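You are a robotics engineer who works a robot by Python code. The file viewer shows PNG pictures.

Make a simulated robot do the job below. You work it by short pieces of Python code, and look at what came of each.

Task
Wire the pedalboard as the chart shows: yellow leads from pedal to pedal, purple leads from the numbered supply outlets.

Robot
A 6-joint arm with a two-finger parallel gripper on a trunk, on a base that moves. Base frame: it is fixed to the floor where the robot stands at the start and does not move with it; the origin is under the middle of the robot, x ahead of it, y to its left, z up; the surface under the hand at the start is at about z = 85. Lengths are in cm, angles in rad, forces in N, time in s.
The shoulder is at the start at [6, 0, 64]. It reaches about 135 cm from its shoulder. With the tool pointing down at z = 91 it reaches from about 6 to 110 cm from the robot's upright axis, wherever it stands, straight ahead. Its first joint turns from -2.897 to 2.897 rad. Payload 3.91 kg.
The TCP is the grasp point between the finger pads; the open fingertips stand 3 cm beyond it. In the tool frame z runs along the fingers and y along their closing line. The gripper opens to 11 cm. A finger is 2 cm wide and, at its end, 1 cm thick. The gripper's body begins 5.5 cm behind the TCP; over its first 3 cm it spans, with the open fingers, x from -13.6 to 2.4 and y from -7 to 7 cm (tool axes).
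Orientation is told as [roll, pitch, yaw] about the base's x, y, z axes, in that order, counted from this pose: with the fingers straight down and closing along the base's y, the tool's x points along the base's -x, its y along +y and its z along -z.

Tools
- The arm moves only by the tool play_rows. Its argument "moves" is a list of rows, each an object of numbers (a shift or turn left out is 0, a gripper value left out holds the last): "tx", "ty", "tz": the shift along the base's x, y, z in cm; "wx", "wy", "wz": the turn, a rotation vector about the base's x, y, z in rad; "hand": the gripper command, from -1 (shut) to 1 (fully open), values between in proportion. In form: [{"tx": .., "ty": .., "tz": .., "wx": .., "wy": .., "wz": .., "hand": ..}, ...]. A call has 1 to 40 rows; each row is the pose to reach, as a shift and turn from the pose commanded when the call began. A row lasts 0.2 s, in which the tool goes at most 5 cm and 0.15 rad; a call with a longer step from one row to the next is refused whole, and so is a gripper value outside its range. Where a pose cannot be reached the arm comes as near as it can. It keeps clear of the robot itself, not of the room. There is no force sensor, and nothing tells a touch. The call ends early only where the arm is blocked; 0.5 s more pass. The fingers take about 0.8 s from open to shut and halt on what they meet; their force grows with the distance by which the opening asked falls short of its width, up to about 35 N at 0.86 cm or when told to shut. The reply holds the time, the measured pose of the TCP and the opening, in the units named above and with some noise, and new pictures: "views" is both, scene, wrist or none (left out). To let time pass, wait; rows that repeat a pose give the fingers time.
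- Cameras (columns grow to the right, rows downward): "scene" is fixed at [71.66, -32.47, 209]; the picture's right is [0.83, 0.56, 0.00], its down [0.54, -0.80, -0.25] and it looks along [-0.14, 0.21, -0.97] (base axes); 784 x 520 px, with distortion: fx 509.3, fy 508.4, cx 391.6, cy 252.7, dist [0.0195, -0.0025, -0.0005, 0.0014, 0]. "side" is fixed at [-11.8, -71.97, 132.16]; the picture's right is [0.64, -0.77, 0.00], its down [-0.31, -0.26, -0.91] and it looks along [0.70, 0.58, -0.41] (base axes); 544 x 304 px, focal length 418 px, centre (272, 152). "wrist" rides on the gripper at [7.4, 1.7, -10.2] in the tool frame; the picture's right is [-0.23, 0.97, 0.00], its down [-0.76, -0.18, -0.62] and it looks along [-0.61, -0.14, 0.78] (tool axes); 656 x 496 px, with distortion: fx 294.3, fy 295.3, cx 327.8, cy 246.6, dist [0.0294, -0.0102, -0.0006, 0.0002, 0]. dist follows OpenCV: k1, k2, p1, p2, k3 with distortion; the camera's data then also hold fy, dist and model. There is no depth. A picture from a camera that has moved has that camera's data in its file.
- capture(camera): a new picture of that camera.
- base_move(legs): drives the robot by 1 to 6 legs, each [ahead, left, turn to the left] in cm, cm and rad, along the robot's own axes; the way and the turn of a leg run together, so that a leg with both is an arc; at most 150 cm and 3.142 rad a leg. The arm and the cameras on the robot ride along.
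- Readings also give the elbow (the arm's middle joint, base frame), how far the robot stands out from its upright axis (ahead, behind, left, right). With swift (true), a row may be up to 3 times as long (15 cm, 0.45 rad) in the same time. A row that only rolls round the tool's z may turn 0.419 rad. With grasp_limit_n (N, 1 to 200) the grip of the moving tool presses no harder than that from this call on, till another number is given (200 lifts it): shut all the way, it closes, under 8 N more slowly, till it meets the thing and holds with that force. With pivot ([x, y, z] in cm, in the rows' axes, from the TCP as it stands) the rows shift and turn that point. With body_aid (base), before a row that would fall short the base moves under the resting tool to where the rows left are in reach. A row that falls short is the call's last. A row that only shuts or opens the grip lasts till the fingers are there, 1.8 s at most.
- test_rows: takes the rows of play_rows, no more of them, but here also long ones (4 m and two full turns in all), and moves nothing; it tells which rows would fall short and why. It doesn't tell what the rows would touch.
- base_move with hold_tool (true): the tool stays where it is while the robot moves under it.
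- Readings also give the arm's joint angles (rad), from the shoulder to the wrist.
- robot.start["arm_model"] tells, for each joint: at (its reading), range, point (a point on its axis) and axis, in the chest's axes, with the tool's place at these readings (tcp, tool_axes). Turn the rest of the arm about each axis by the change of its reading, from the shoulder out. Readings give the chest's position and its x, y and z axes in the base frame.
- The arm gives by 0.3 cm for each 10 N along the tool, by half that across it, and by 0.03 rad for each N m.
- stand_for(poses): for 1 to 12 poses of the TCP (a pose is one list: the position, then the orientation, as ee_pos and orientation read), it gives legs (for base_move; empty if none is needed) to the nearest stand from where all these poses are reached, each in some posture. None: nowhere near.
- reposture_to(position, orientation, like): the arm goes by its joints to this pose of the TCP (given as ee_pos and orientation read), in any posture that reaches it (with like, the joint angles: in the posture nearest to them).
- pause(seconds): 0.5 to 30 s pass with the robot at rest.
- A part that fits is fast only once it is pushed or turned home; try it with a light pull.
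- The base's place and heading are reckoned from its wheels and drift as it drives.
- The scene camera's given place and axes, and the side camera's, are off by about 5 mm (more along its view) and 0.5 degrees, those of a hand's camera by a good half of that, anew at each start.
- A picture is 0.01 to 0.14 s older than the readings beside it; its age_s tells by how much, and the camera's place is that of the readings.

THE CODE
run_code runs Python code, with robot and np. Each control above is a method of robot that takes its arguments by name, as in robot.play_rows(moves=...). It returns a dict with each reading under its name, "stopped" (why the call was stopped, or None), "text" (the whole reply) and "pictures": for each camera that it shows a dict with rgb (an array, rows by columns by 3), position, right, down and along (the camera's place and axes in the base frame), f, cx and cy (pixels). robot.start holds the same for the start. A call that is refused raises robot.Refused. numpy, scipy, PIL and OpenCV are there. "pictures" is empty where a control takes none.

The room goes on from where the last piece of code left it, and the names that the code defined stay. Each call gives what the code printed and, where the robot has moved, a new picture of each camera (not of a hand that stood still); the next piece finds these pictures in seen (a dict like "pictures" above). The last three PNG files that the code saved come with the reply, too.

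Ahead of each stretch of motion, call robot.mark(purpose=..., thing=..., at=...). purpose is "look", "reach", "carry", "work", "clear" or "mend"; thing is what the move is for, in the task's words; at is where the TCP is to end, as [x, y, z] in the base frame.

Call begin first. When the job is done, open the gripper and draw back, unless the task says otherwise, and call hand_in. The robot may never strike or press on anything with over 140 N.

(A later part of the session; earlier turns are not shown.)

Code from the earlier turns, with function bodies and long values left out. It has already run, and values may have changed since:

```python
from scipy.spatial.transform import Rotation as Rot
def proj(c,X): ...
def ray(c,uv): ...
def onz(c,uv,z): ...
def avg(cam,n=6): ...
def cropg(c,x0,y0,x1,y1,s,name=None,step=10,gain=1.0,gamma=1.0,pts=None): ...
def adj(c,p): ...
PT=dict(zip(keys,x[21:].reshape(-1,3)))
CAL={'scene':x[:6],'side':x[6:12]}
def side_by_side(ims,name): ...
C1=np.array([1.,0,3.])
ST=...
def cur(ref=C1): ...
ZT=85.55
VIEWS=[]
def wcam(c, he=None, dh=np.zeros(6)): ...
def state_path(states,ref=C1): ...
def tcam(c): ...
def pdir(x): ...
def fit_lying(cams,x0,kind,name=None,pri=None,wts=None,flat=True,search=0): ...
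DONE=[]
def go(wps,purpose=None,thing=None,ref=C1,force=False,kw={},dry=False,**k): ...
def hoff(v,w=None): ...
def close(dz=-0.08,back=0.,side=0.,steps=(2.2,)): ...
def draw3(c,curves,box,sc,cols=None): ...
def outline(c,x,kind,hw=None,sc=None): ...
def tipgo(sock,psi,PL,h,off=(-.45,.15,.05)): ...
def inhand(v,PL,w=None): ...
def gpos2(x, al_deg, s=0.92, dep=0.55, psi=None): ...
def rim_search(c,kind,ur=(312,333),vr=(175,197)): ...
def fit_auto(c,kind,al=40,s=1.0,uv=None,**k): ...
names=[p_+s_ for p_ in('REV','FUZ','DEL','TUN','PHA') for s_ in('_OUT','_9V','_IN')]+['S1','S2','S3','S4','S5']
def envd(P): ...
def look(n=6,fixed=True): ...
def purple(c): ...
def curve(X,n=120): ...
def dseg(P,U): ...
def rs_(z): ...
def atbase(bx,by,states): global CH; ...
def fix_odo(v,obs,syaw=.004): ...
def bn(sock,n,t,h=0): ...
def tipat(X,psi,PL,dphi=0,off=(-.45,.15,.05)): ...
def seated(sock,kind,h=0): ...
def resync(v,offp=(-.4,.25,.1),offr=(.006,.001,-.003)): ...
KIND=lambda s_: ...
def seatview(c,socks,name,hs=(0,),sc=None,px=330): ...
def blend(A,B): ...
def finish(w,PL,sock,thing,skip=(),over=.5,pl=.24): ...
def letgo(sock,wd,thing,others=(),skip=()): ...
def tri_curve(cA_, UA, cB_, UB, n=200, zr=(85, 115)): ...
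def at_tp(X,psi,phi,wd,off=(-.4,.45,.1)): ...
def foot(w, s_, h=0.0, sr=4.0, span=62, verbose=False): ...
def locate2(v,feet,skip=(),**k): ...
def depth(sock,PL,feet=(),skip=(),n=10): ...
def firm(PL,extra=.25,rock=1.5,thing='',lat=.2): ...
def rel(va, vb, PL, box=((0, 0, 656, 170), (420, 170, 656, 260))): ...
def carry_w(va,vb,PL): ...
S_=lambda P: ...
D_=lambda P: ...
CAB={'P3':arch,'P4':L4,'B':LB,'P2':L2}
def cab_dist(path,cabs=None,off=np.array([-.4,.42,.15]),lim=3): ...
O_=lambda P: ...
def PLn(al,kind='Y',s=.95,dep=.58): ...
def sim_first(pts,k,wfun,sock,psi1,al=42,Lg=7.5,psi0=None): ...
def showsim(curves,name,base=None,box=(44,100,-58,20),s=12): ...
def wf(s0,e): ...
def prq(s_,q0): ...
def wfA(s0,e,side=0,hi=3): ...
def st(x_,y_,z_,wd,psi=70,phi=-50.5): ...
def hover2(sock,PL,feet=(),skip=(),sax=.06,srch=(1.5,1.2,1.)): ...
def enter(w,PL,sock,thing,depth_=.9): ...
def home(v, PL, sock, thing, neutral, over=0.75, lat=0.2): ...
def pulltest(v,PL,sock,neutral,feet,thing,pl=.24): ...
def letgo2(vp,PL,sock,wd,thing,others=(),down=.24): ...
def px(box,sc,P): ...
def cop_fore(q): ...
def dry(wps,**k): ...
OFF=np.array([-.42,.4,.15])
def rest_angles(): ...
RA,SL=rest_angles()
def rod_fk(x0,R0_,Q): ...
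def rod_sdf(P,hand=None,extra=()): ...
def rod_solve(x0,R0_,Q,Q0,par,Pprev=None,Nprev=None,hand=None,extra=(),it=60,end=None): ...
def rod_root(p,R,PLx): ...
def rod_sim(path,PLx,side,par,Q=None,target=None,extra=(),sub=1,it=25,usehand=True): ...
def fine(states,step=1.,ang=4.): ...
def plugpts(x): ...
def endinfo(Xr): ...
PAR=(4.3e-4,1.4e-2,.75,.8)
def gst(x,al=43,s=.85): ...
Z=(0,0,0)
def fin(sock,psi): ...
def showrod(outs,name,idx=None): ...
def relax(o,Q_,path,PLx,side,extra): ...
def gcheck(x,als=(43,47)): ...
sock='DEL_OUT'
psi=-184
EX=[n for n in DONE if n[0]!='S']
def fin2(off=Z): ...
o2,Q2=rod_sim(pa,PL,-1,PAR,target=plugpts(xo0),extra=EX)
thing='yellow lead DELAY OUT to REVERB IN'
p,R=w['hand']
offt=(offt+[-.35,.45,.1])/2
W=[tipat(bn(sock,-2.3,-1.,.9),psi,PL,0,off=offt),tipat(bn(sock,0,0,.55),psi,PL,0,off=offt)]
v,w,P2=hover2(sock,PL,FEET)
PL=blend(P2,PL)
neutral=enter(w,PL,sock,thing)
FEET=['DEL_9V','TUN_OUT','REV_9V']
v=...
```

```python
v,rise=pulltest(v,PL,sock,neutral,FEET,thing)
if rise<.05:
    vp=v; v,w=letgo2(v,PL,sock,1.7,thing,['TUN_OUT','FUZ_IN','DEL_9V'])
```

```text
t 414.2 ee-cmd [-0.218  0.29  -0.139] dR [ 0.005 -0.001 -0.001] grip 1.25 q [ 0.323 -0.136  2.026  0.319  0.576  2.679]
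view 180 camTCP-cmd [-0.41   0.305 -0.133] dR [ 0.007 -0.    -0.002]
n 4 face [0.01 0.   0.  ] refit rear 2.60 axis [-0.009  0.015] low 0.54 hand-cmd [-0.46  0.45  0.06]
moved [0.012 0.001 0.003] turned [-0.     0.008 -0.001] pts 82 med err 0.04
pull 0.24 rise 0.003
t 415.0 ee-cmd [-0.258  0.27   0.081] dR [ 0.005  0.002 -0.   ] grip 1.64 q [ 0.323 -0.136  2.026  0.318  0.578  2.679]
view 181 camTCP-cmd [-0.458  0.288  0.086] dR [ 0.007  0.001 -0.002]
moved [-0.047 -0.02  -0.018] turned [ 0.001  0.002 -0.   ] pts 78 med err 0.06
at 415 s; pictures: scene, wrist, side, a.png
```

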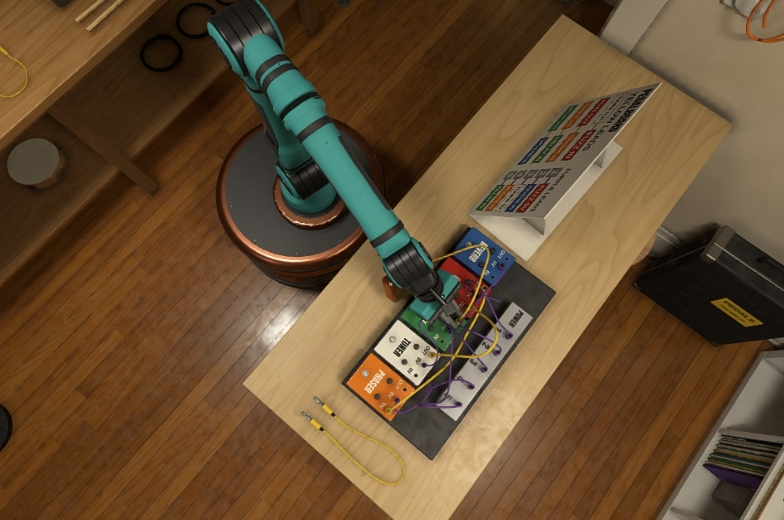

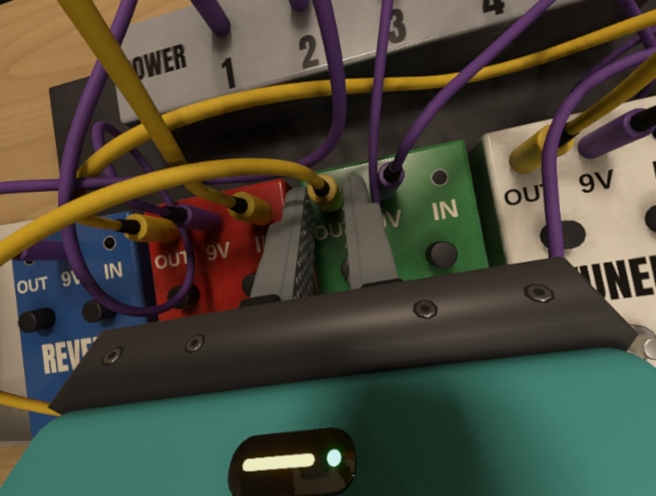

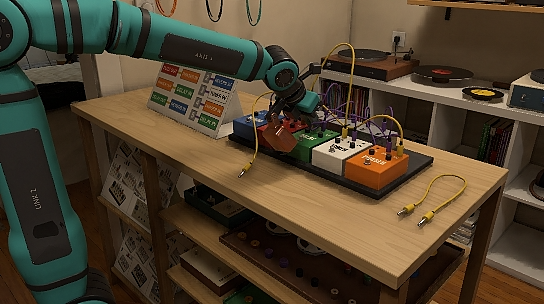

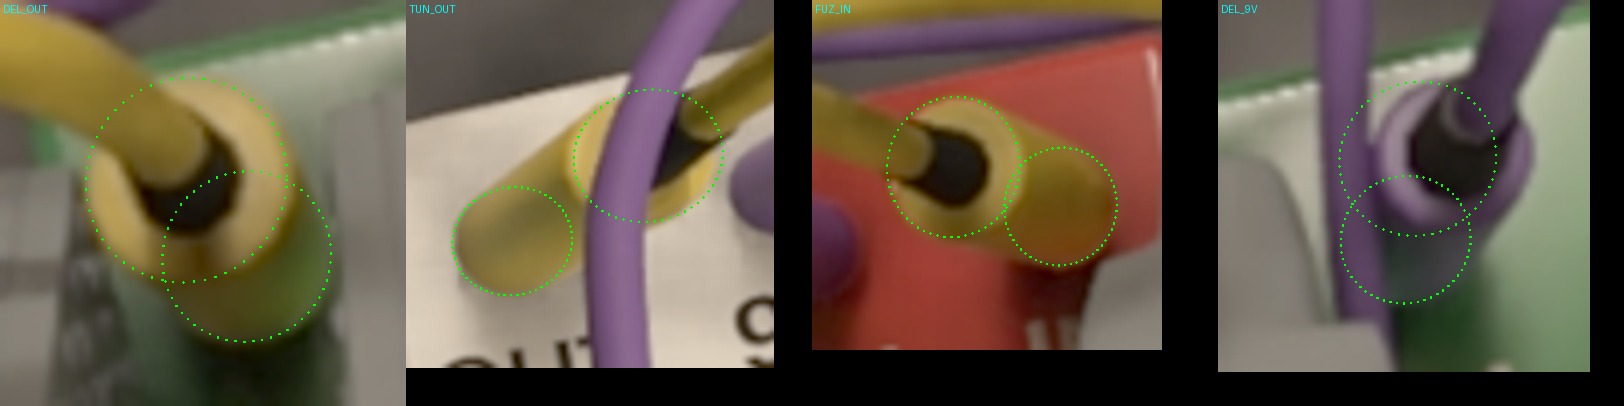

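```python
DONE.append('DEL_OUT')
side_by_side([cropg(VIEWS[i]['wrist'],295,145,415,235,5,gamma=.65,step=10) for i in (178,180,181)],'a.png')
cs=adj(avg('side',16),CAL['side']); cc=adj(avg('scene',16),CAL['scene'])
side_by_side([cropg(cs,225,80,345,190,7,gamma=.75,step=10),cropg(cc,400,230,520,360,6,gamma=.75,step=10)],'b.png')
xD=fit_lying([cs],[54.5,-7.3,86.9,-162,-20],'Y','c.png',flat=False)
```

```text
plug [  -6.587  -66.095  127.99  -145.515    3.622]
at 415 s; pictures: a.png, b.png, c.png
```

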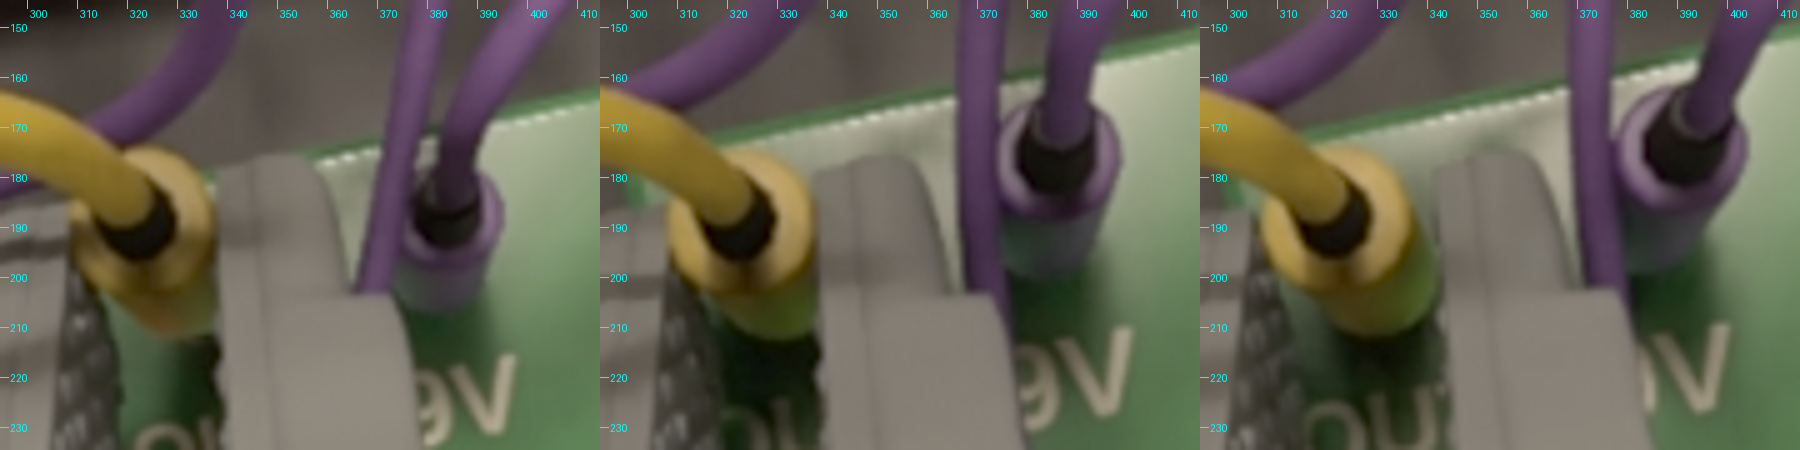

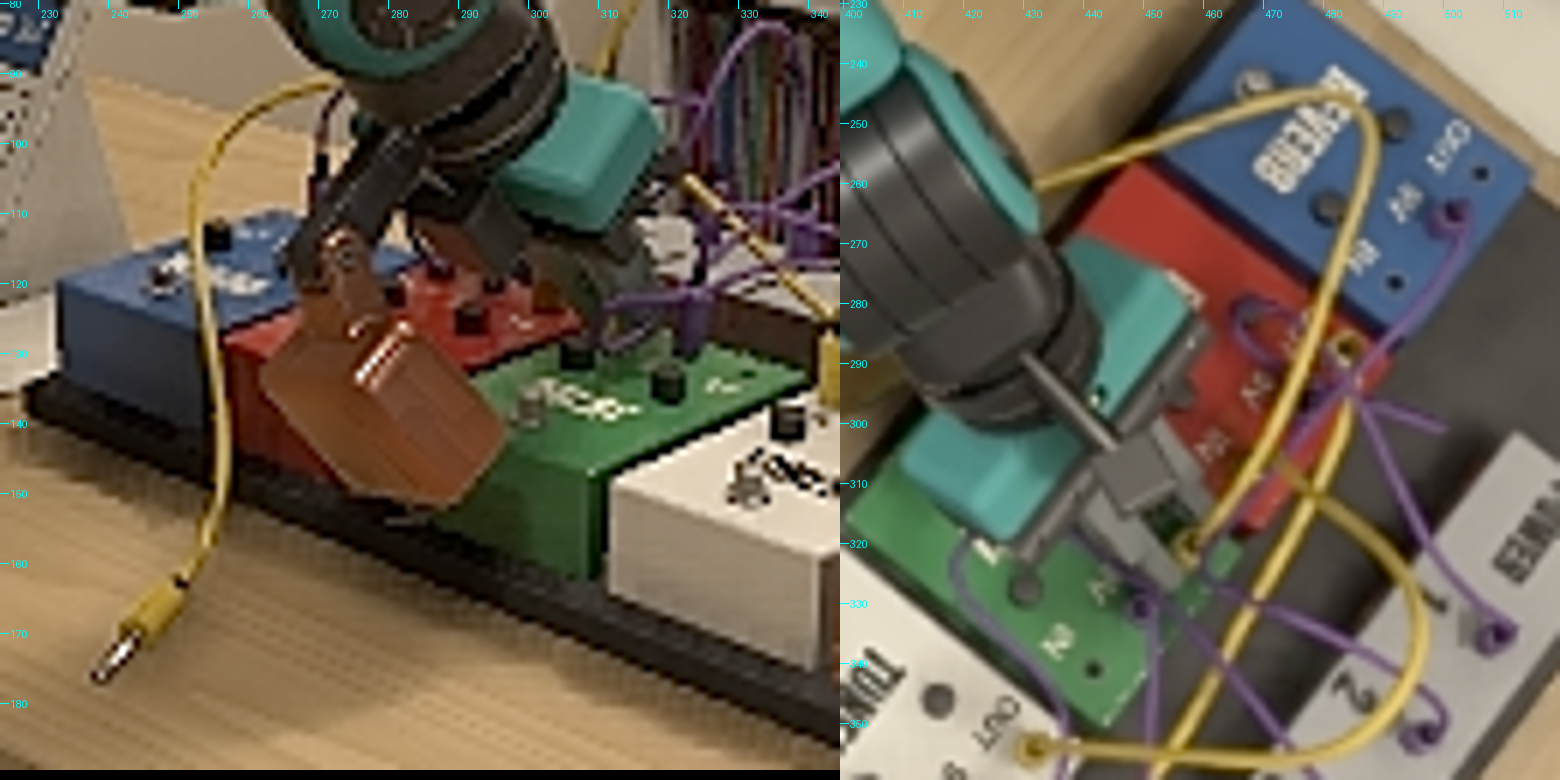

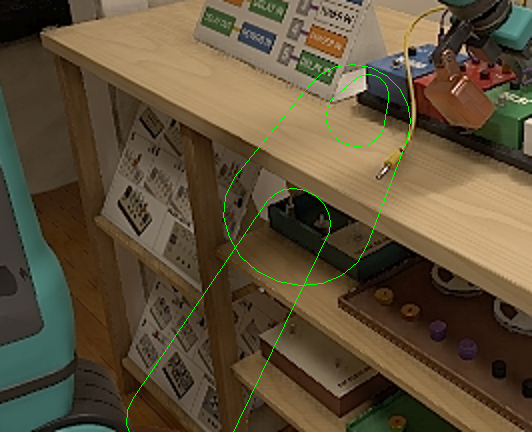

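```python
tp=onz(cs,(238.4,176.4),ZT+.2); rr=ray(cs,np.array([250.2,162.4])); rr=rr/np.linalg.norm(rr); o=cs['position']
b_=(tp-o)@rr; disc=b_**2-((tp-o)@(tp-o)-5.95**2); print(tp,disc)
for sg in (1,-1):
    e=o+rr*(b_+sg*np.sqrt(max(disc,0))); a=(tp-e)/np.linalg.norm(tp-e); xx=np.r_[tp-a*4.1,np.degrees(np.arctan2(a[1],a[0])),np.degrees(np.arcsin(a[2]))]; print(xx)
    if sg==1: xD=xx
side_by_side([outline(cs,xD,'Y')],'a.png')
pa=fine([np.r_[cur()[:3]+OFF,cur()[3:5],0]]*1+[np.r_[cur()[:3]+OFF+.01,cur()[3:5],0]])
Q0=Rot.from_rotvec(np.outer(-RA,[0,0,1.])).as_matrix(); x0,Rr=rod_root(*pa[-1][:2],PL)
Qd,Pd,_=rod_solve(x0,Rr,Q2,Q0,PAR,end=plugpts(xD),extra=EX,it=100); LD=np.r_[[x0],Pd[:-3]]; CAB['D']=LD
side_by_side([draw3(cs,[LD],(225,60,345,190),5),draw3(cc,[LD],(370,230,520,360),5)],'b.png')
gcheck(xD,(42,45,48))
```

```text
[51.498 -8.726 85.415] 16.10085709485611
[  55.402   -7.81    86.272 -166.795  -12.063]
[ 51.761 -11.22   88.658  96.013 -52.283]
  al 42 [  56.    -7.7   85.8 -166.8  -35.9    3. ] q [ 0.15 -0.02  2.   -0.23  1.74  2.78] cf 4.3 {'body-pedals': 1.7, 'cam-pedals': -0.2, 'cam-knobs': -0.2, 'finger-table': 0.6}
  al 45 [  56.    -7.7   85.8 -166.8  -32.9    3. ] q [ 0.16 -0.04  2.01 -0.21  1.7   2.77] cf 4.7 {'cam-pedals': 0.5, 'cam-knobs': -0.3, 'finger-table': 0.6}
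  al 48 [  56.    -7.7   85.8 -166.8  -29.9    3. ] q [ 0.17 -0.06  2.02 -0.2   1.66  2.77] cf 5.0 {'cam-pedals': 1.2, 'cam-knobs': -0.3, 'finger-table': 0.6}
at 415 s; pictures: a.png, b.png
```

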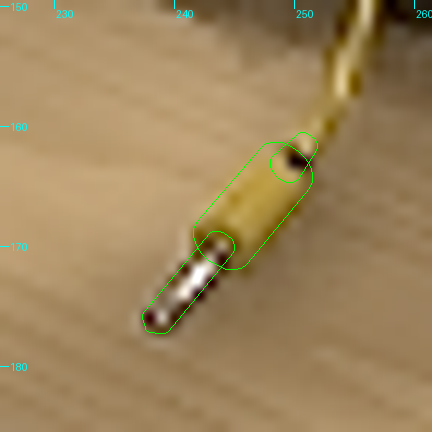

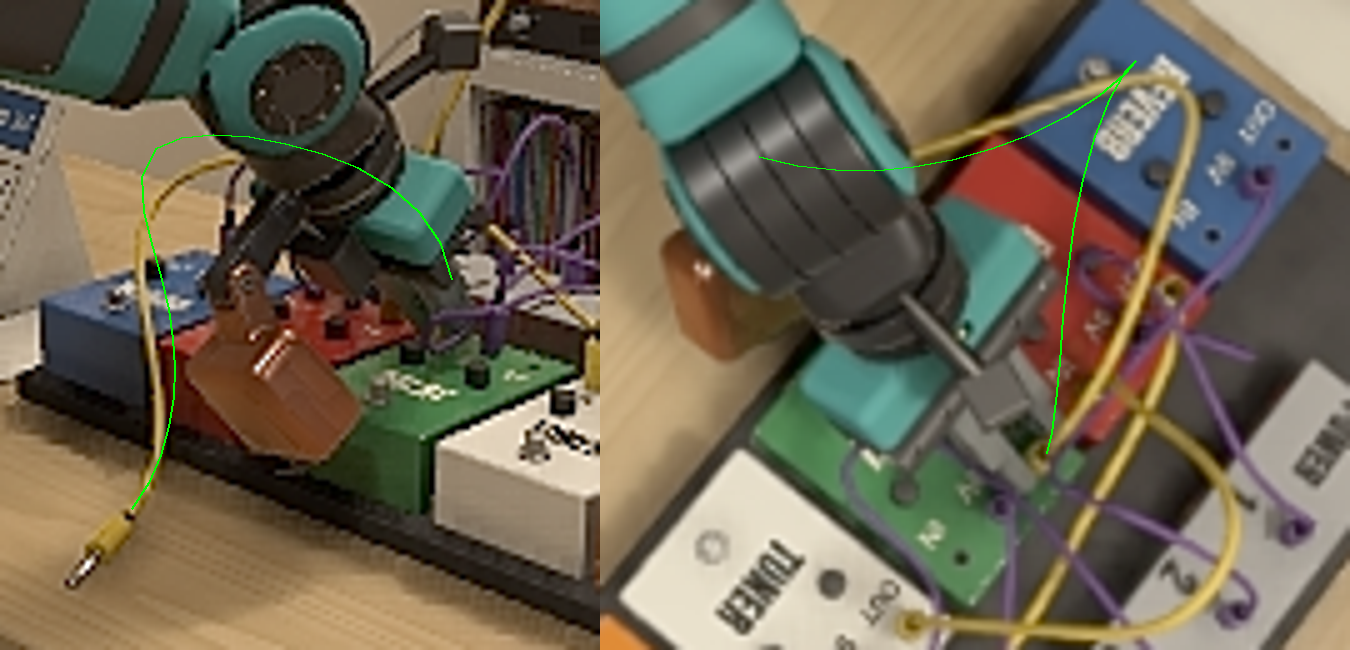

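```python
LD=tri_curve(cc,px((400-140,230),6,[(1035,187),(1130,152),(1230,115),(1310,93),(1360,105),(1372,150),(1345,250),(1300,370),(1255,470),(1195,540)]),cs,px((225,80),7,[(222,490),(220,400),(205,300),(195,210),(220,140),(280,95),(340,80),(450,85),(560,130),(620,240)]))
print(LD[::3].round(1)); CAB['D']=np.r_[[xD[:3]-pdir(xD)*2.3],LD]
tc=tcam(v['wrist']); CUBE=np.array([tc['position']-tc['along']*a_+tc['right']*r_+tc['down']*d_ for a_ in np.linspace(-.1,2.7,5) for r_ in np.linspace(-1.35,1.35,6) for d_ in np.linspace(-1.35,1.35,6)]); print(CUBE.min(0),CUBE.max(0))
def cube_clear(s_):
    p,R,_=state_path([np.array(s_,float)])[0]; return {k:round(float(d.min()),2) for k,d in envd(p+CUBE@R.T).items() if d.min()<3}
xg=xD.copy(); xg[4]=-14
for ps,ph in ((-167,-30),(-174,-30),(-174,-27),(-177,-28),(-170,-26)): print(ps,ph,cube_clear(np.r_[gpos2(xg,48,s=.8,dep=.58),ps,ph,3]))
c=cur(); zt=ST['R'][:,2]; yt=ST['R'][:,1]
gD=gpos2(xg,48,s=.8,dep=.58)-OFF
W=[np.r_[c[:3]-zt*.5-yt*.14,c[3:]],np.r_[c[:3]-zt*3.5-yt*.16,c[3:]],
   np.r_[67,-12,99.5,-181,25,2.2],
   np.r_[58,-9.5,96,-176,-8,3],
   np.r_[gD+[-1.,-.1,2.8],-174,-27,3.]]
path=dry(W,wmax=.14)
print(np.array([s for p,R,s in path]).round(1))
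for psi_,al in ((-176,48),(-176,51),(-178,51),(-173,51)):
    s_=tipgo('REV_IN',psi_,PLn(al,s=.8),-2.95,off=OFF); s_[5]=1.7; prq(s_,[.1,0,1.95,0.2,.6,2.7])
```

```text
[[ 63.8  -3.   87.1]
 [ 64.4  -2.9  89.7]
 [ 66.   -1.1  91.3]
 [ 67.6   0.7  92.7]
 [ 69.2   2.6  94. ]
 [ 71.    4.   95.7]
 [ 73.    4.   97.6]
 [ 74.3   2.   99.1]
 [ 75.   -0.6  99.9]
 [ 75.7  -3.3 100.2]
 [ 76.2  -6.1 100.2]
 [ 76.8  -8.7  99.4]
 [ 77.  -11.   97.7]
 [ 76.8 -12.7  95.6]]
[  5.835   0.108 -13.119] [10.206  3.617 -9.242]
-167 -30 {'pedals': 1.05, 'knobs': -0.45}
-174 -30 {'pedals': 1.05, 'knobs': 0.62}
-174 -27 {'pedals': 1.7, 'knobs': 0.76}
-177 -28 {'pedals': 1.49, 'knobs': 1.37}
-170 -26 {'pedals': 1.91, 'knobs': 0.41}
rows 12 ikerr 0.00 margin [2.508 1.226 0.551 2.556 0.321 0.165] qend [ 0.209 -0.087  1.992 -0.144  1.686  2.837]
{'finger-pedals': (1.4, 0), 'finger-knobs': (1.3, 0), 'finger-plugs': (0.0, 0)}
cop-fore 4.6 {'P3-fing': (2.4, 0), 'P2-fing': (1.3, 0), 'P5-body': (2.0, 0), 'P5-copper': (3.0, 0), 'P5-fing': (-0.9, 0), 'A-fing': (1.6, 0), 'D-fing': (0.9, 0)}
[[  76.9  -13.2   94.4 -184.    40.9    1.7]
 [  74.7  -13.    96.4 -183.9   40.5    1.7]
 [  71.3  -12.6   98.3 -182.9   35.3    1.9]
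 [  68.1  -12.2   99.4 -181.5   27.7    2.1]
 [  65.2  -11.6   99.4 -180.2   20.1    2.3]
 [  62.8  -11.1   98.9 -178.9   12.6    2.6]
 [  60.8  -10.5   98.  -177.8    5.     2.8]
 [  59.    -9.9   96.9 -176.7   -2.6    3. ]
 [  57.6   -9.3   95.5 -175.7  -10.3    3. ]
 [  56.5   -8.8   92.8 -174.9  -17.9    3. ]
 [  55.8   -8.4   90.  -174.3  -24.     3. ]
 [  55.5   -8.2   88.5 -174.   -27.     3. ]]
[  78.9    0.4   93.4 -176.    48.     1.7] q [ 0.1  -0.17  2.1   0.34  0.4   2.71] marg 0.29 err 0.0 {'copper-pedals': 0.3, 'copper-knobs': 1.7, 'finger-pedals': 0.3, 'finger-knobs': 0.9, 'finger-plugs': 0.3} {'P3-fing': (1.2, 0), 'P4-body': (1.4, 0), 'P4-fing': (1.9, 0), 'B-fing': (1.8, 0), 'D-body': (1.0, 0), 'D-copper': (0.0, 0), 'D-fing': (0.8, 0)}
[  78.9    0.4   93.4 -176.    51.     1.7] q [ 0.1  -0.18  2.13  0.42  0.34  2.63] marg 0.38 err 0.0 {'copper-board': 1.6, 'copper-pedals': 0.2, 'copper-knobs': 1.5, 'finger-pedals': 0.2, 'finger-knobs': 0.7, 'finger-plugs': 0.3} {'P3-fing': (1.3, 0), 'P4-body': (1.4, 0), 'P4-fing': (1.9, 0), 'B-fing': (1.8, 0), 'D-body': (0.6, 0), 'D-copper': (-0.6, 0), 'D-fing': (1.1, 0)}
[  78.9    0.4   93.4 -178.    51.     1.7] q [ 0.09 -0.18  2.13  0.32  0.33  2.76] marg 0.25 err 0.0 {'copper-board': 1.7, 'copper-pedals': 0.4, 'copper-knobs': 1.8, 'finger-pedals': 0.2, 'finger-knobs': 0.7, 'finger-plugs': 0.4} {'P3-fing': (1.3, 0), 'P4-body': (1.6, 0), 'B-fing': (1.9, 0), 'D-body': (0.6, 0), 'D-copper': (-0.5, 0), 'D-fing': (1.0, 0)}
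[  78.9    0.4   93.4 -173.    51.     1.7] q [ 0.12 -0.18  2.12  0.56  0.37  2.46] marg 0.44 err 0.0 {'copper-board': 1.3, 'copper-pedals': -0.2, 'copper-knobs': 1.2, 'finger-pedals': 0.2, 'finger-knobs': 0.6, 'finger-plugs': 0.2} {'P3-fing': (1.4, 0), 'P4-body': (1.3, 0), 'P4-fing': (1.7, 0), 'B-fing': (1.7, 0), 'D-body': (0.7, 0), 'D-copper': (-0.7, 0), 'D-fing': (1.3, 0)}
at 415 s; pictures: none, as the robot has not moved
```

```python
thing='second plug of the yellow lead from DELAY OUT'
W[-1][3:5]=(-175,-28)
go(W,'reach',thing,wmax=.14,amax=1.2)
v=look(10); w=wcam(v['wrist']); print('hoff',hoff(v,w))
cs=adj(avg('side',16),CAL['side'])
x=fit_lying([w,cs],xD,'Y','a.png',flat=False)
seatview(cs,['DEL_OUT','DEL_9V','TUN_OUT','TUN_9V','PHA_9V','PHA_IN'],'b.png')
cropg(cs,225,60,400,190,7,'c.png',gamma=.75,step=10)
```

```text
rows 13 ikerr 0.01 margin [2.509 1.226 0.55  2.554 0.305 0.149] qend [ 0.21  -0.079  1.987 -0.142  1.702  2.853]
{'finger-pedals': (1.1, 0), 'finger-knobs': (1.3, 0), 'finger-plugs': (0.0, 0)}
t 418.1 ee-cmd [-0.352  0.244  0.04 ] dR [-0.003  0.002 -0.004] grip 2.93 q [ 0.206 -0.094  1.997 -0.141  1.707  2.861]
view 182 camTCP-cmd [-0.429  0.291  0.202] dR [-0.002  0.004 -0.004]
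hoff [-0.442  0.288  0.205]
plug [  55.281   -7.711   86.038 -164.626   -9.99 ]
at 418 s; pictures: scene, wrist, side, a.png, b.png, c.png
```

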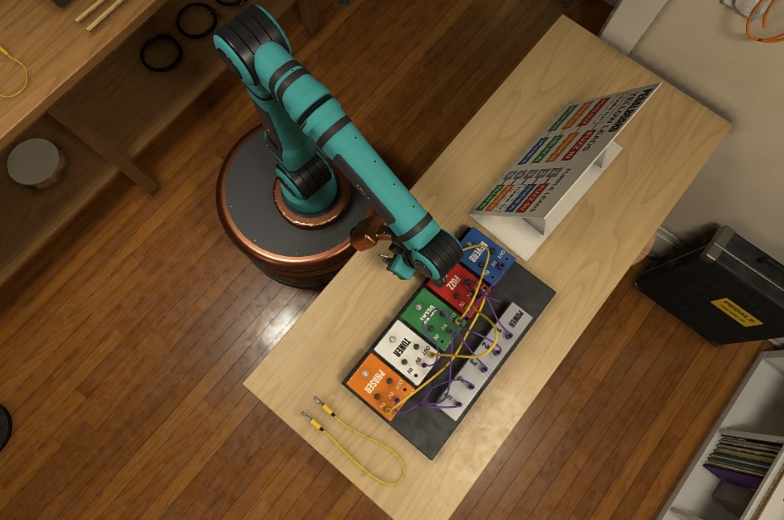

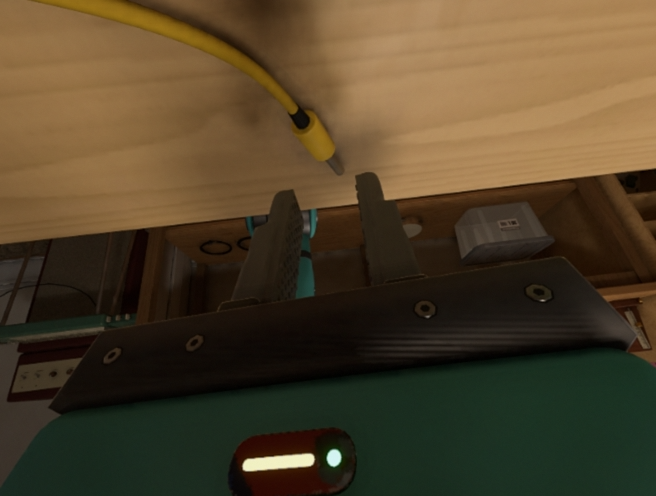

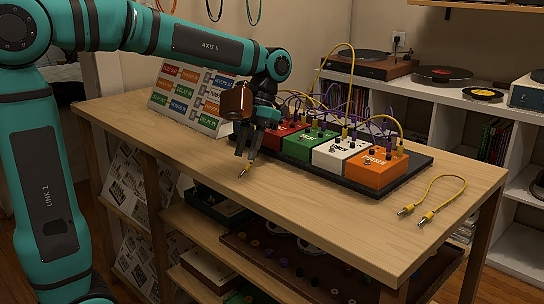

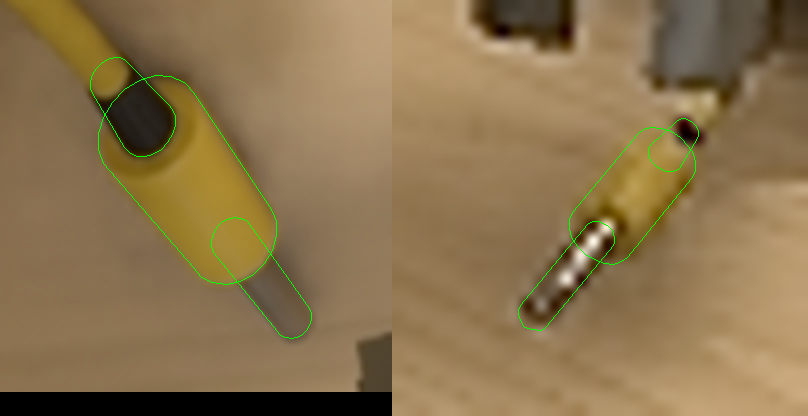

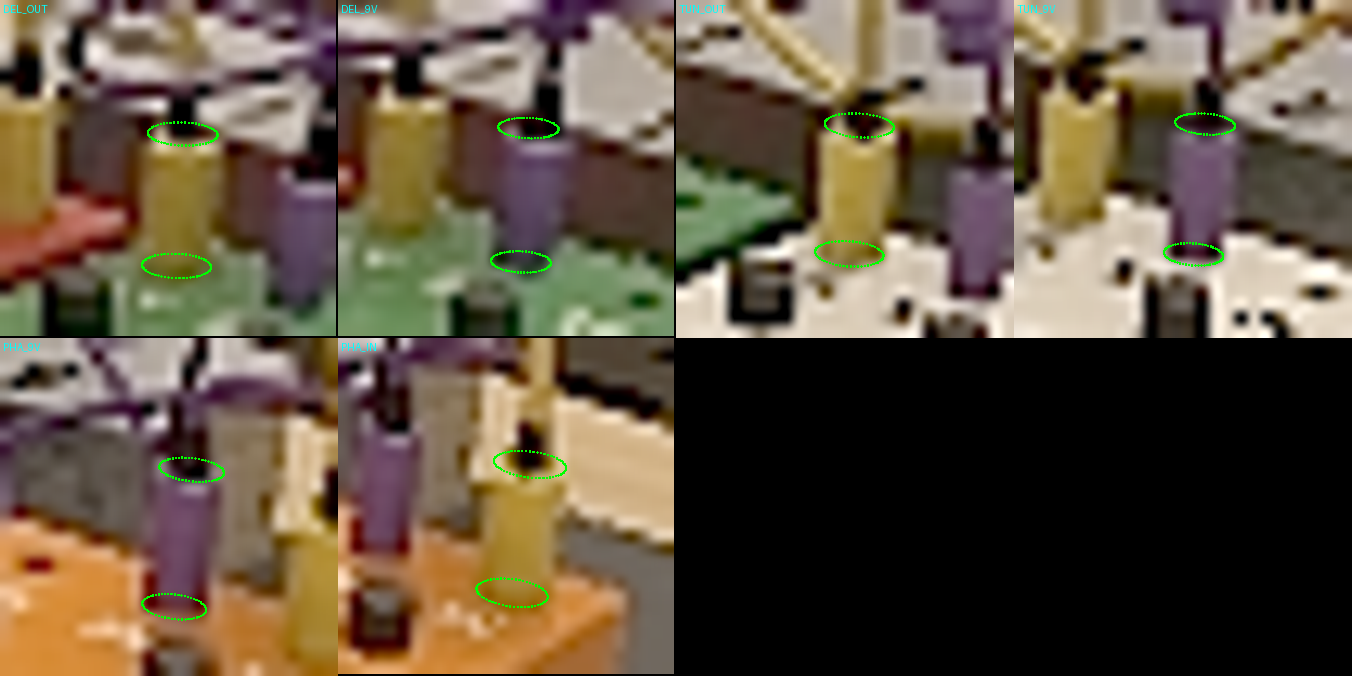

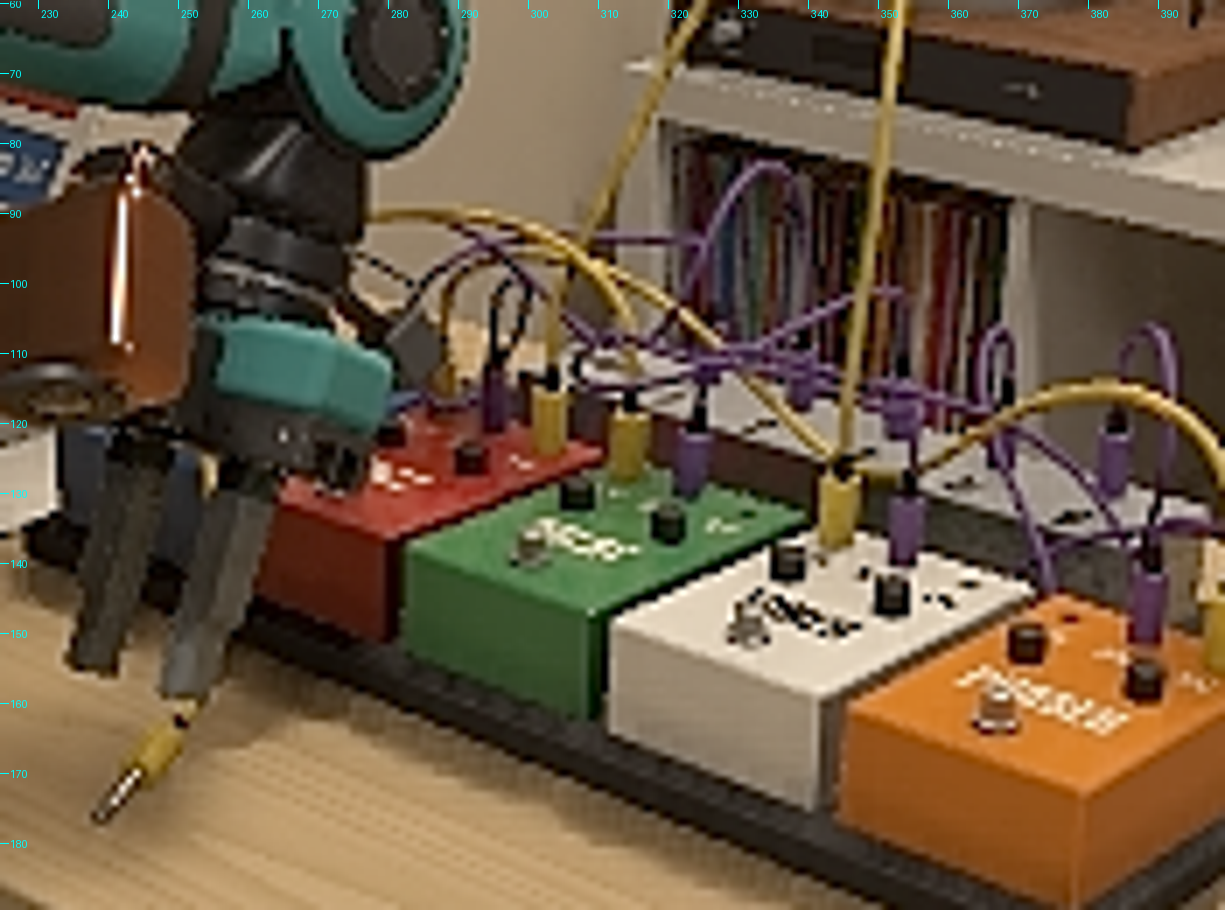

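```python
cc=adj(avg('scene',16),CAL['scene'])
a1=[cropg(c_,308,105,336,138,14,gamma=.7,step=5) for c_ in (VIEWS[163]['side'],VIEWS[173]['side'],VIEWS[175]['side'],cs)]
a2=[cropg(c_,438,316,466,344,14,gamma=.7,step=5) for c_ in (VIEWS[163]['scene'],VIEWS[173]['scene'],VIEWS[175]['scene'],cc)]
side_by_side(a1,'a.png'); side_by_side(a2,'b.png')
```

```text
at 418 s; pictures: a.png, b.png
```

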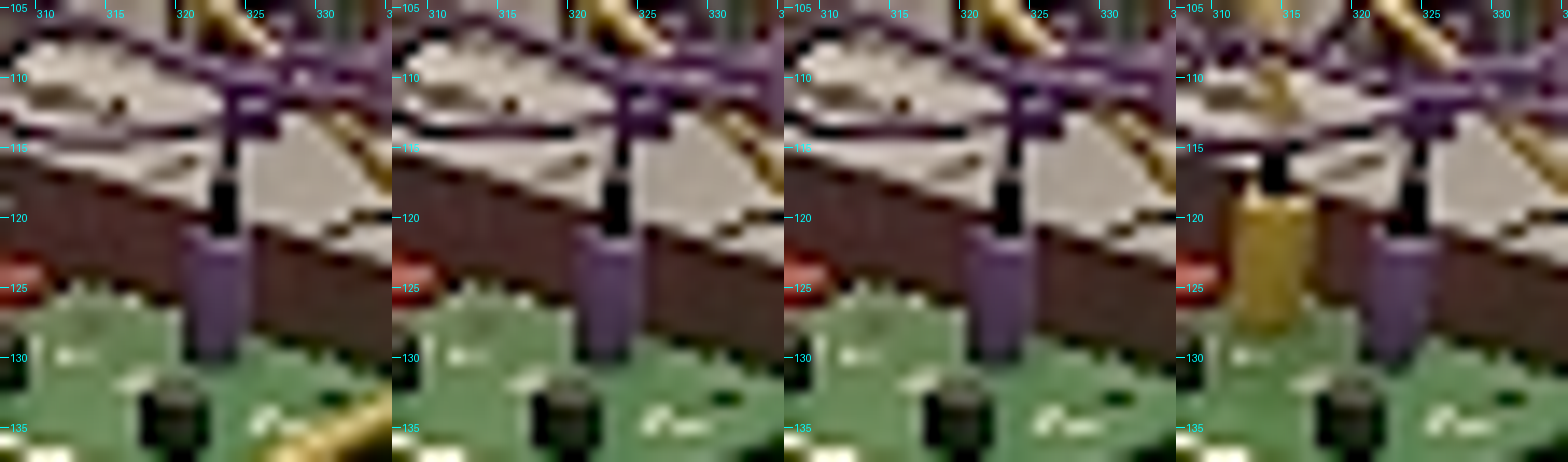

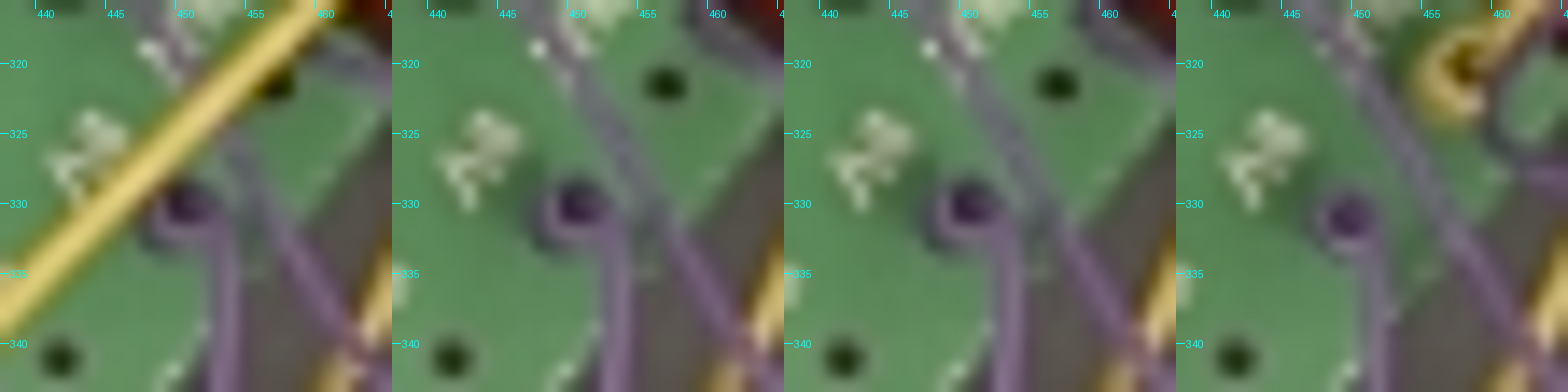

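```python
x[2]=86.15
tg=gpos2(x,50,s=.8,dep=.58); print(tg)
for ps,ph in ((-175,-30),(-175,-31),(-174,-30),(-176,-31)): print(ps,ph,cube_clear(np.r_[tg,ps,ph,3]))
c=cur(); e=c.copy(); e[:3]+=tg-(w['hand'][0]+w['hand'][1]@C1); e[4]=-30
go([e],'reach',thing,vmax=2.)
v=look(8); w=wcam(v['wrist']); p,R=w['hand']; print('corner',p+R@C1)
xe=x.copy(); xe[:3]+=p+R@C1-tg
side_by_side([outline(w,xe,'Y',hw=38,sc=6),cropg(v['wrist'],220,100,440,290,3,gamma=.6,step=20),cropg(v['side'],230,95,310,185,6,gamma=.7,step=0)],'a.png')
```

```text
[55.9   -7.54  85.674]
-175 -30 {'pedals': 0.88, 'knobs': 0.72}
-175 -31 {'pedals': 0.66, 'knobs': 0.65}
-174 -30 {'pedals': 0.88, 'knobs': 0.5}
-176 -31 {'pedals': 0.66, 'knobs': 0.86}
rows 4 ikerr 0.00 margin [2.654 1.393 0.556 2.718 0.31  0.129] qend [ 0.197 -0.038  2.009 -0.144  1.675  2.873]
{'cam-knobs': (0.9, 3), 'finger-table': (0.3, 3), 'cam-pedals': (0.8, 3)}
t 419.4 ee-cmd [-0.274  0.326  0.082] dR [-0.    -0.005 -0.004] grip 2.93 q [ 0.194 -0.052  2.019 -0.141  1.676  2.878]
view 183 camTCP-cmd [-0.36   0.236  0.191] dR [ 0.001 -0.003 -0.006]
corner [55.989 -7.584 85.659]
at 419 s; pictures: scene, wrist, side, a.png
```

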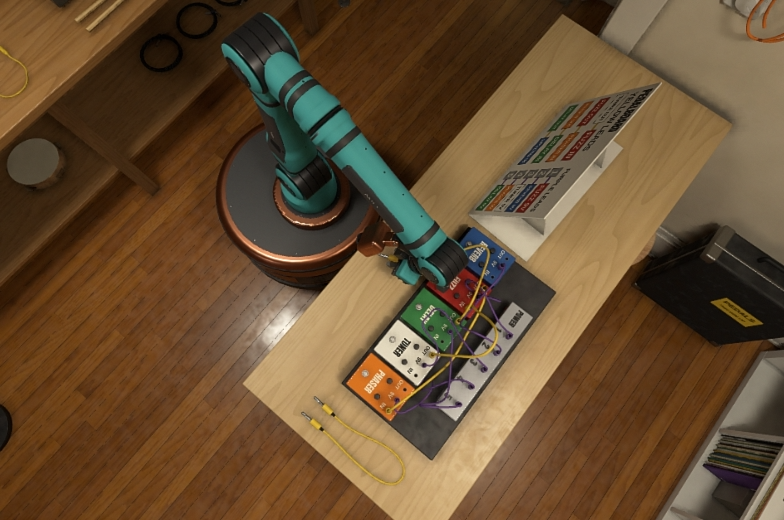

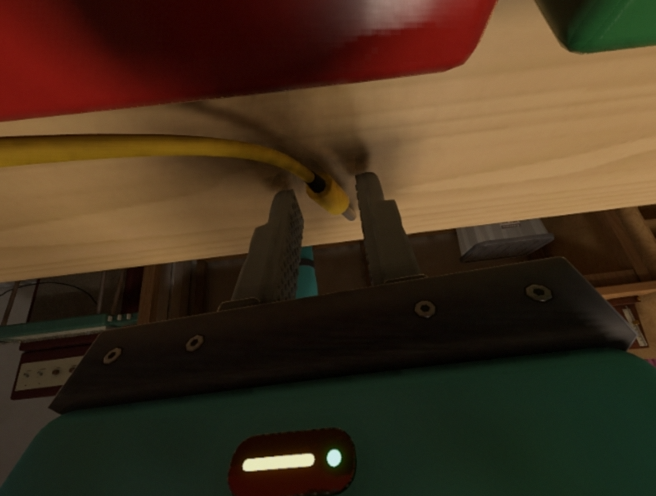

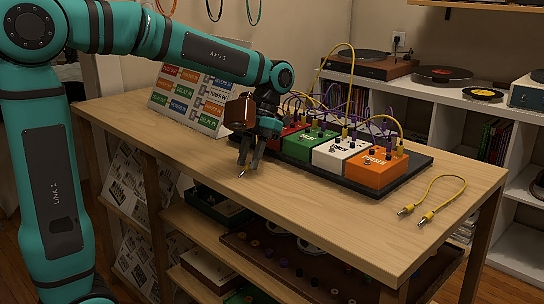

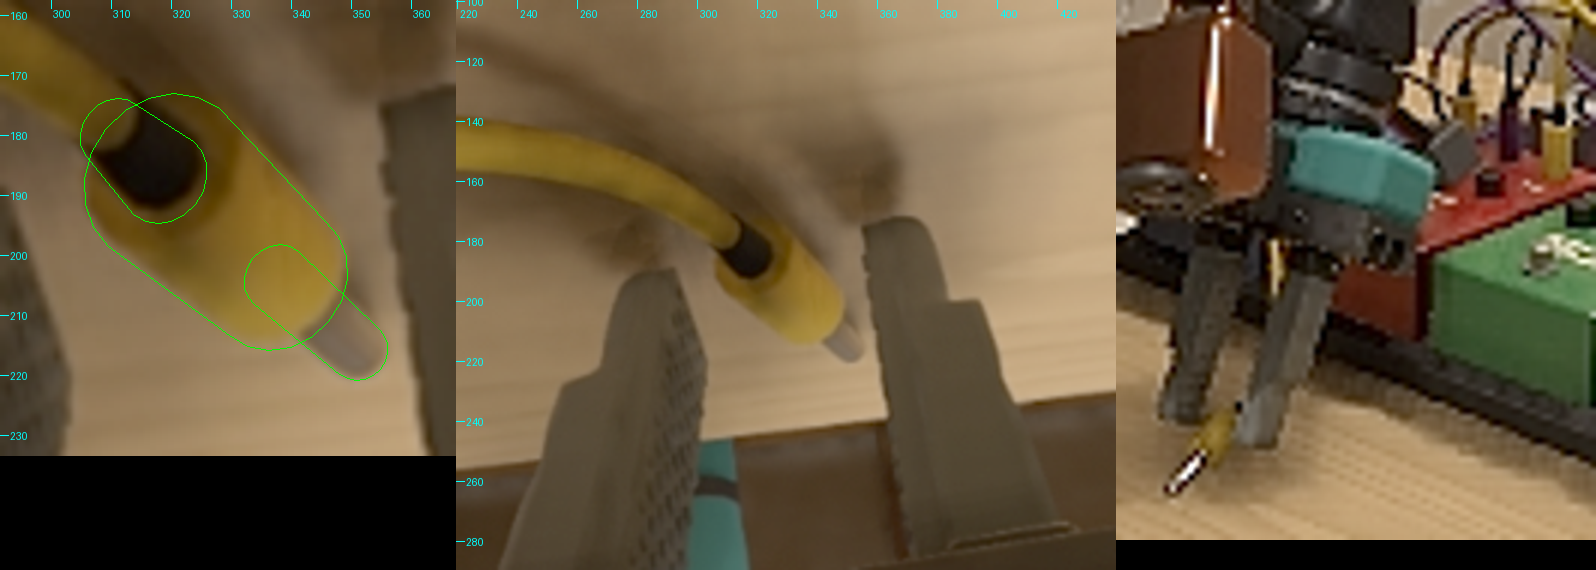

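```python
close(dz=-0.04,back=0.,side=0.05,steps=(2.2,1.6))
v=look(12); uv=rim_search(v['wrist'],'Y',(317,327)); print(uv)
PL=fit_auto(v['wrist'],'Y',al=50,s=.83,uv=uv,sax=.08)
w=wcam(v['wrist']); print({k:PL[k] for k in ('E','a','tip','tilt','al')})
side_by_side([cropg(v['wrist'],295,160,360,235,6,gamma=.55,step=10),PL['im'],outline(v['side'],inhand(v,PL,w),'Y')],'a.png')
```

```text
t 420.5 ee-cmd [-0.378  0.245  0.142] dR [ 0.002  0.001 -0.004] grip 1.22 q [ 0.195 -0.052  2.019 -0.141  1.677  2.876]
view 184 camTCP-cmd [-0.452  0.24   0.27 ] dR [ 0.004  0.001 -0.004]
[322. 183.]
E [1.376 0.011 2.148] axial -0.01 tilt 0.8 ytilt 1.9 tip [-2.997  0.2    5.721] {'tip': (7, 0.32), 'front': (16, 0.1), 'rear': (49, 0.2), 'base': (27, 0.09)}
start [322. 183.] corner ahead of rear face 0.84, axis above corner 0.42
{'E': array([1.376, 0.011, 2.148]), 'a': array([-0.774,  0.033,  0.632]), 'tip': array([-2.997,  0.2  ,  5.721]), 'tilt': np.float64(0.7556226584542121), 'al': 50}
at 420 s; pictures: scene, wrist, side, a.png
```

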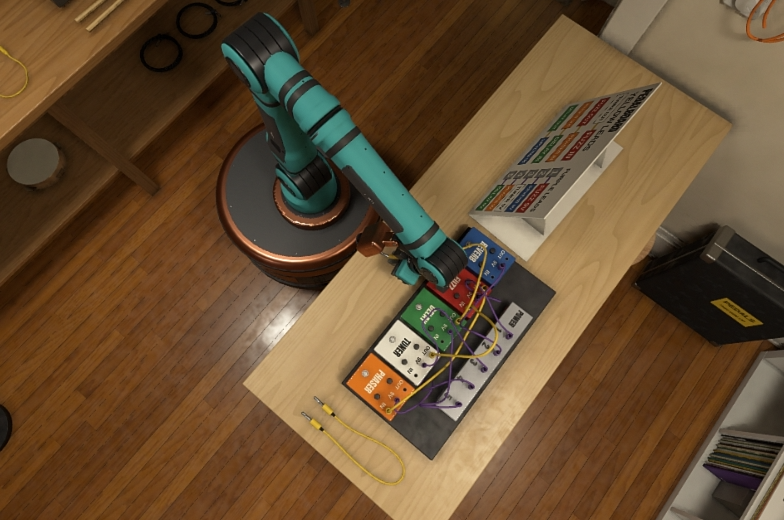

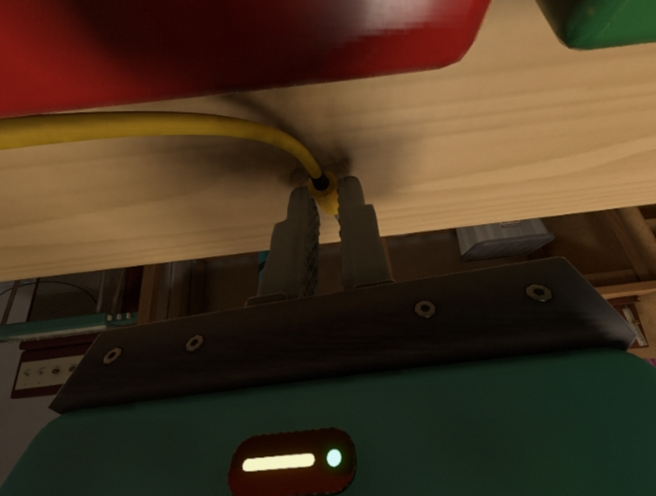

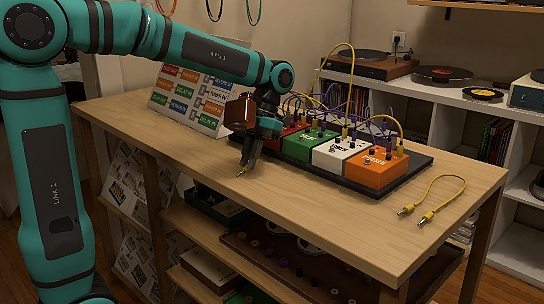

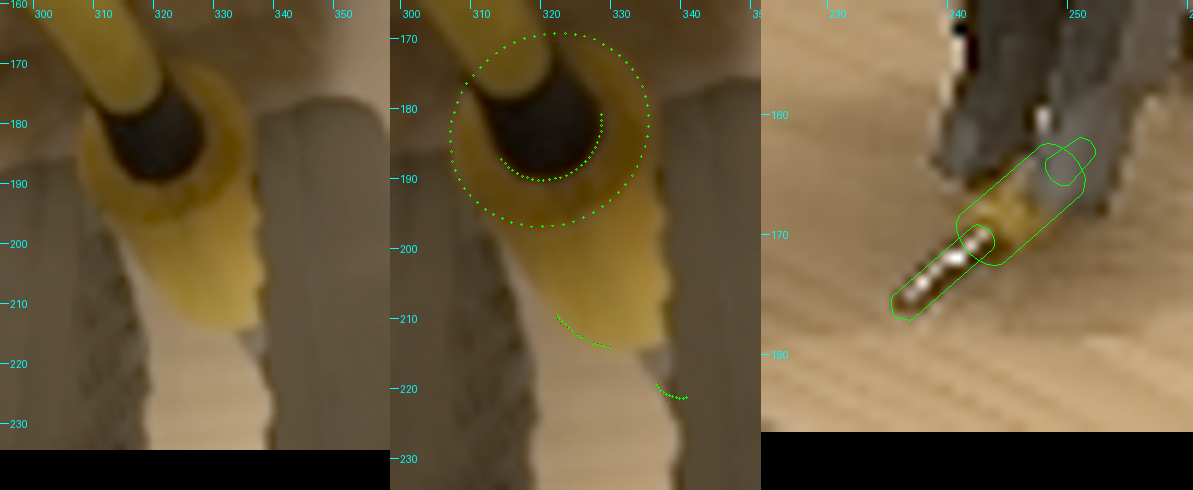

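```python
sock='REV_IN'; psi=-179; offt=np.array([-.42,.4,.2]); c=cur(); CAB.pop('D')
W=[np.r_[c[:3]+[0.0,0,3.],-175,-25,0],
   np.r_[60.5,-5,96.5,-176,8,0],
   tipat(bn(sock,-8.5,0.,4.2),psi,PL,-10,off=offt),
   tipat(bn(sock,-3.5,0.,2.0),psi,PL,-1,off=offt),
   tipat(bn(sock,0,0,.6),psi,PL,0,off=offt)]
path=dry(W,vmax=3.)
for p,R,s in path: print((p+R@PL['tip']+offt).round(1), s[3:5].round(0))
for ps in (-178,-179,-180,-181):
    s_=tipat(bn(sock,0,0,-2.95),ps,PL,0,off=Z); prq(s_,[.1,0,1.95,0.2,.6,2.7])
```

```text
rows 15 ikerr 0.00 margin [2.641 1.15  0.471 2.654 0.335 0.003] qend [ 0.078 -0.2    2.076  0.209  0.39   2.884]
{'cam-pedals': (2.2, 0), 'cam-knobs': (1.5, 0), 'finger-table': (1.3, 0), 'finger-plugs': (0.9, 14), 'copper-pedals': (2.1, 14), 'copper-knobs': (2.4, 14)}
cop-fore 4.6 {'P3-fing': (-0.1, 14), 'P4-cam': (2.4, 0), 'B-fing': (2.8, 14)}
[51.2 -8.1 86.2] [-175.  -28.]
[51.2 -8.1 88.1] [-175.  -24.]
[51.8 -7.8 89.9] [-175.  -17.]
[52.8 -7.1 91.2] [-175.  -10.]
[54.1 -6.4 92.2] [-176.   -3.]
[55.7 -5.5 93.1] [-176.    4.]
[57.4 -4.5 93.8] [-176.   12.]
[59.8 -2.9 94.5] [-177.   19.]
[62.5 -1.1 95.2] [-178.   26.]
[65.6  0.5 95.6] [-179.   33.]
[68.9  1.4 95.9] [-179.   40.]
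[72.1  1.3 94.9] [-179.   46.]
[74.7  1.  93.5] [-179.   50.]
[76.9  0.8 92.6] [-179.   51.]
[77.9  0.8 92.2] [-179.   51.]
[  78.3    1.    93.5 -178.    50.8    0. ] q [ 0.08 -0.19  2.13  0.28  0.33  2.8 ] marg 0.21 err 0.0 {'copper-pedals': 1.0, 'finger-pedals': 0.3, 'finger-knobs': 0.5, 'finger-plugs': 0.4} {'P3-fing': (1.4, 0)}
[  78.3    1.    93.5 -179.    50.8    0. ] q [ 0.07 -0.19  2.13  0.23  0.33  2.86] marg 0.14 err 0.0 {'copper-pedals': 1.1, 'finger-pedals': 0.3, 'finger-knobs': 0.5, 'finger-plugs': 0.4} {'P3-fing': (1.4, 0)}
[  78.3    1.    93.5 -180.    50.8    0. ] q [ 0.06 -0.19  2.13  0.17  0.32  2.94] marg 0.07 err 0.0 {'copper-pedals': 1.2, 'finger-pedals': 0.3, 'finger-knobs': 0.5, 'finger-plugs': 0.4} {'P3-fing': (1.4, 0)}
[  78.3    1.    93.5 -181.    50.8    0. ] q [ 0.06 -0.19  2.13  0.11  0.32  3.01] marg -0.01 err 0.0 {'copper-pedals': 1.3, 'finger-pedals': 0.3, 'finger-knobs': 0.5, 'finger-plugs': 0.4} {'P3-fing': (1.3, 0)}
at 420 s; pictures: none, as the robot has not moved
```

```python
psi=-177.5; thing='yellow lead DELAY OUT to REVERB IN'
W=[np.r_[c[:3]+[0.0,0,3.],-174.5,-25,0],
   np.r_[60.5,-5,96.5,-174,8,0],
   tipat(bn(sock,-8.5,0.4,4.2),-175,PL,-10,off=offt),
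   tipat(bn(sock,-3.5,0.1,2.1),-177,PL,-1,off=offt),
   tipat(bn(sock,0,0,.7),psi,PL,0,off=offt)]
go(W,'carry',thing,vmax=3.)
FEET=['REV_9V','FUZ_OUT','FUZ_IN','DEL_OUT']
v,w,P2=hover2(sock,PL,FEET)
cropg(v['side'],200,10,400,170,6,'b.png',gamma=.8,step=0)
```

```text
rows 14 ikerr 0.00 margin [2.642 1.152 0.473 2.584 0.335 0.139] qend [ 0.088 -0.2    2.074  0.278  0.4    2.797]
{'cam-pedals': (2.3, 0), 'cam-knobs': (1.6, 0), 'finger-table': (1.4, 0), 'finger-plugs': (1.0, 13), 'copper-pedals': (2.0, 13), 'copper-knobs': (2.2, 13)}
t 423.9 ee-cmd [-0.3    0.311  0.161] dR [0.003 0.004 0.001] grip 1.24 q [ 0.082 -0.211  2.079  0.272  0.408  2.808]
view 185 camTCP-cmd [-0.485  0.355  0.249] dR [0.005 0.005 0.004]
no sockets
REV_9V offset [-2.89  2.11] n 16 inl 13
FUZ_OUT offset [1.97 0.76] n 38 inl 38
FUZ_IN offset [1.62 0.79] n 44 inl 38
DEL_OUT offset [1.89 0.73] n 44 inl 37
dh [ 0.019  0.108  0.029 -0.001  0.     0.003] {'REV_OUT': [0.1, 0.3], 'FUZ_OUT': [-0.2, -0.4], 'FUZ_IN': [0.2, -0.1], 'DEL_OUT': [-0.1, 0.2]}
E [1.381 0.026 2.165] axial 0.01 tilt 1.6 ytilt 0.7 tip [-3.045  0.093  5.676] {'tip': (10, 0.26), 'front': (16, 0.05), 'rear': (51, 0.1), 'base': (27, 0.11)}
start [320.988 182.684] corner ahead of rear face 0.83, axis above corner 0.42
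tip-socket [-0.077  0.103  0.764] axis [-0.004 -0.03  -1.   ] hand-cmd at tip [-0.497  0.503  0.264]
tip-socket [-0.147  0.206  0.755] axis [-0.019 -0.009 -1.   ] hand-cmd at tip [-0.498  0.502  0.265]
at 424 s; pictures: scene, wrist, side, a.png, b.png
```

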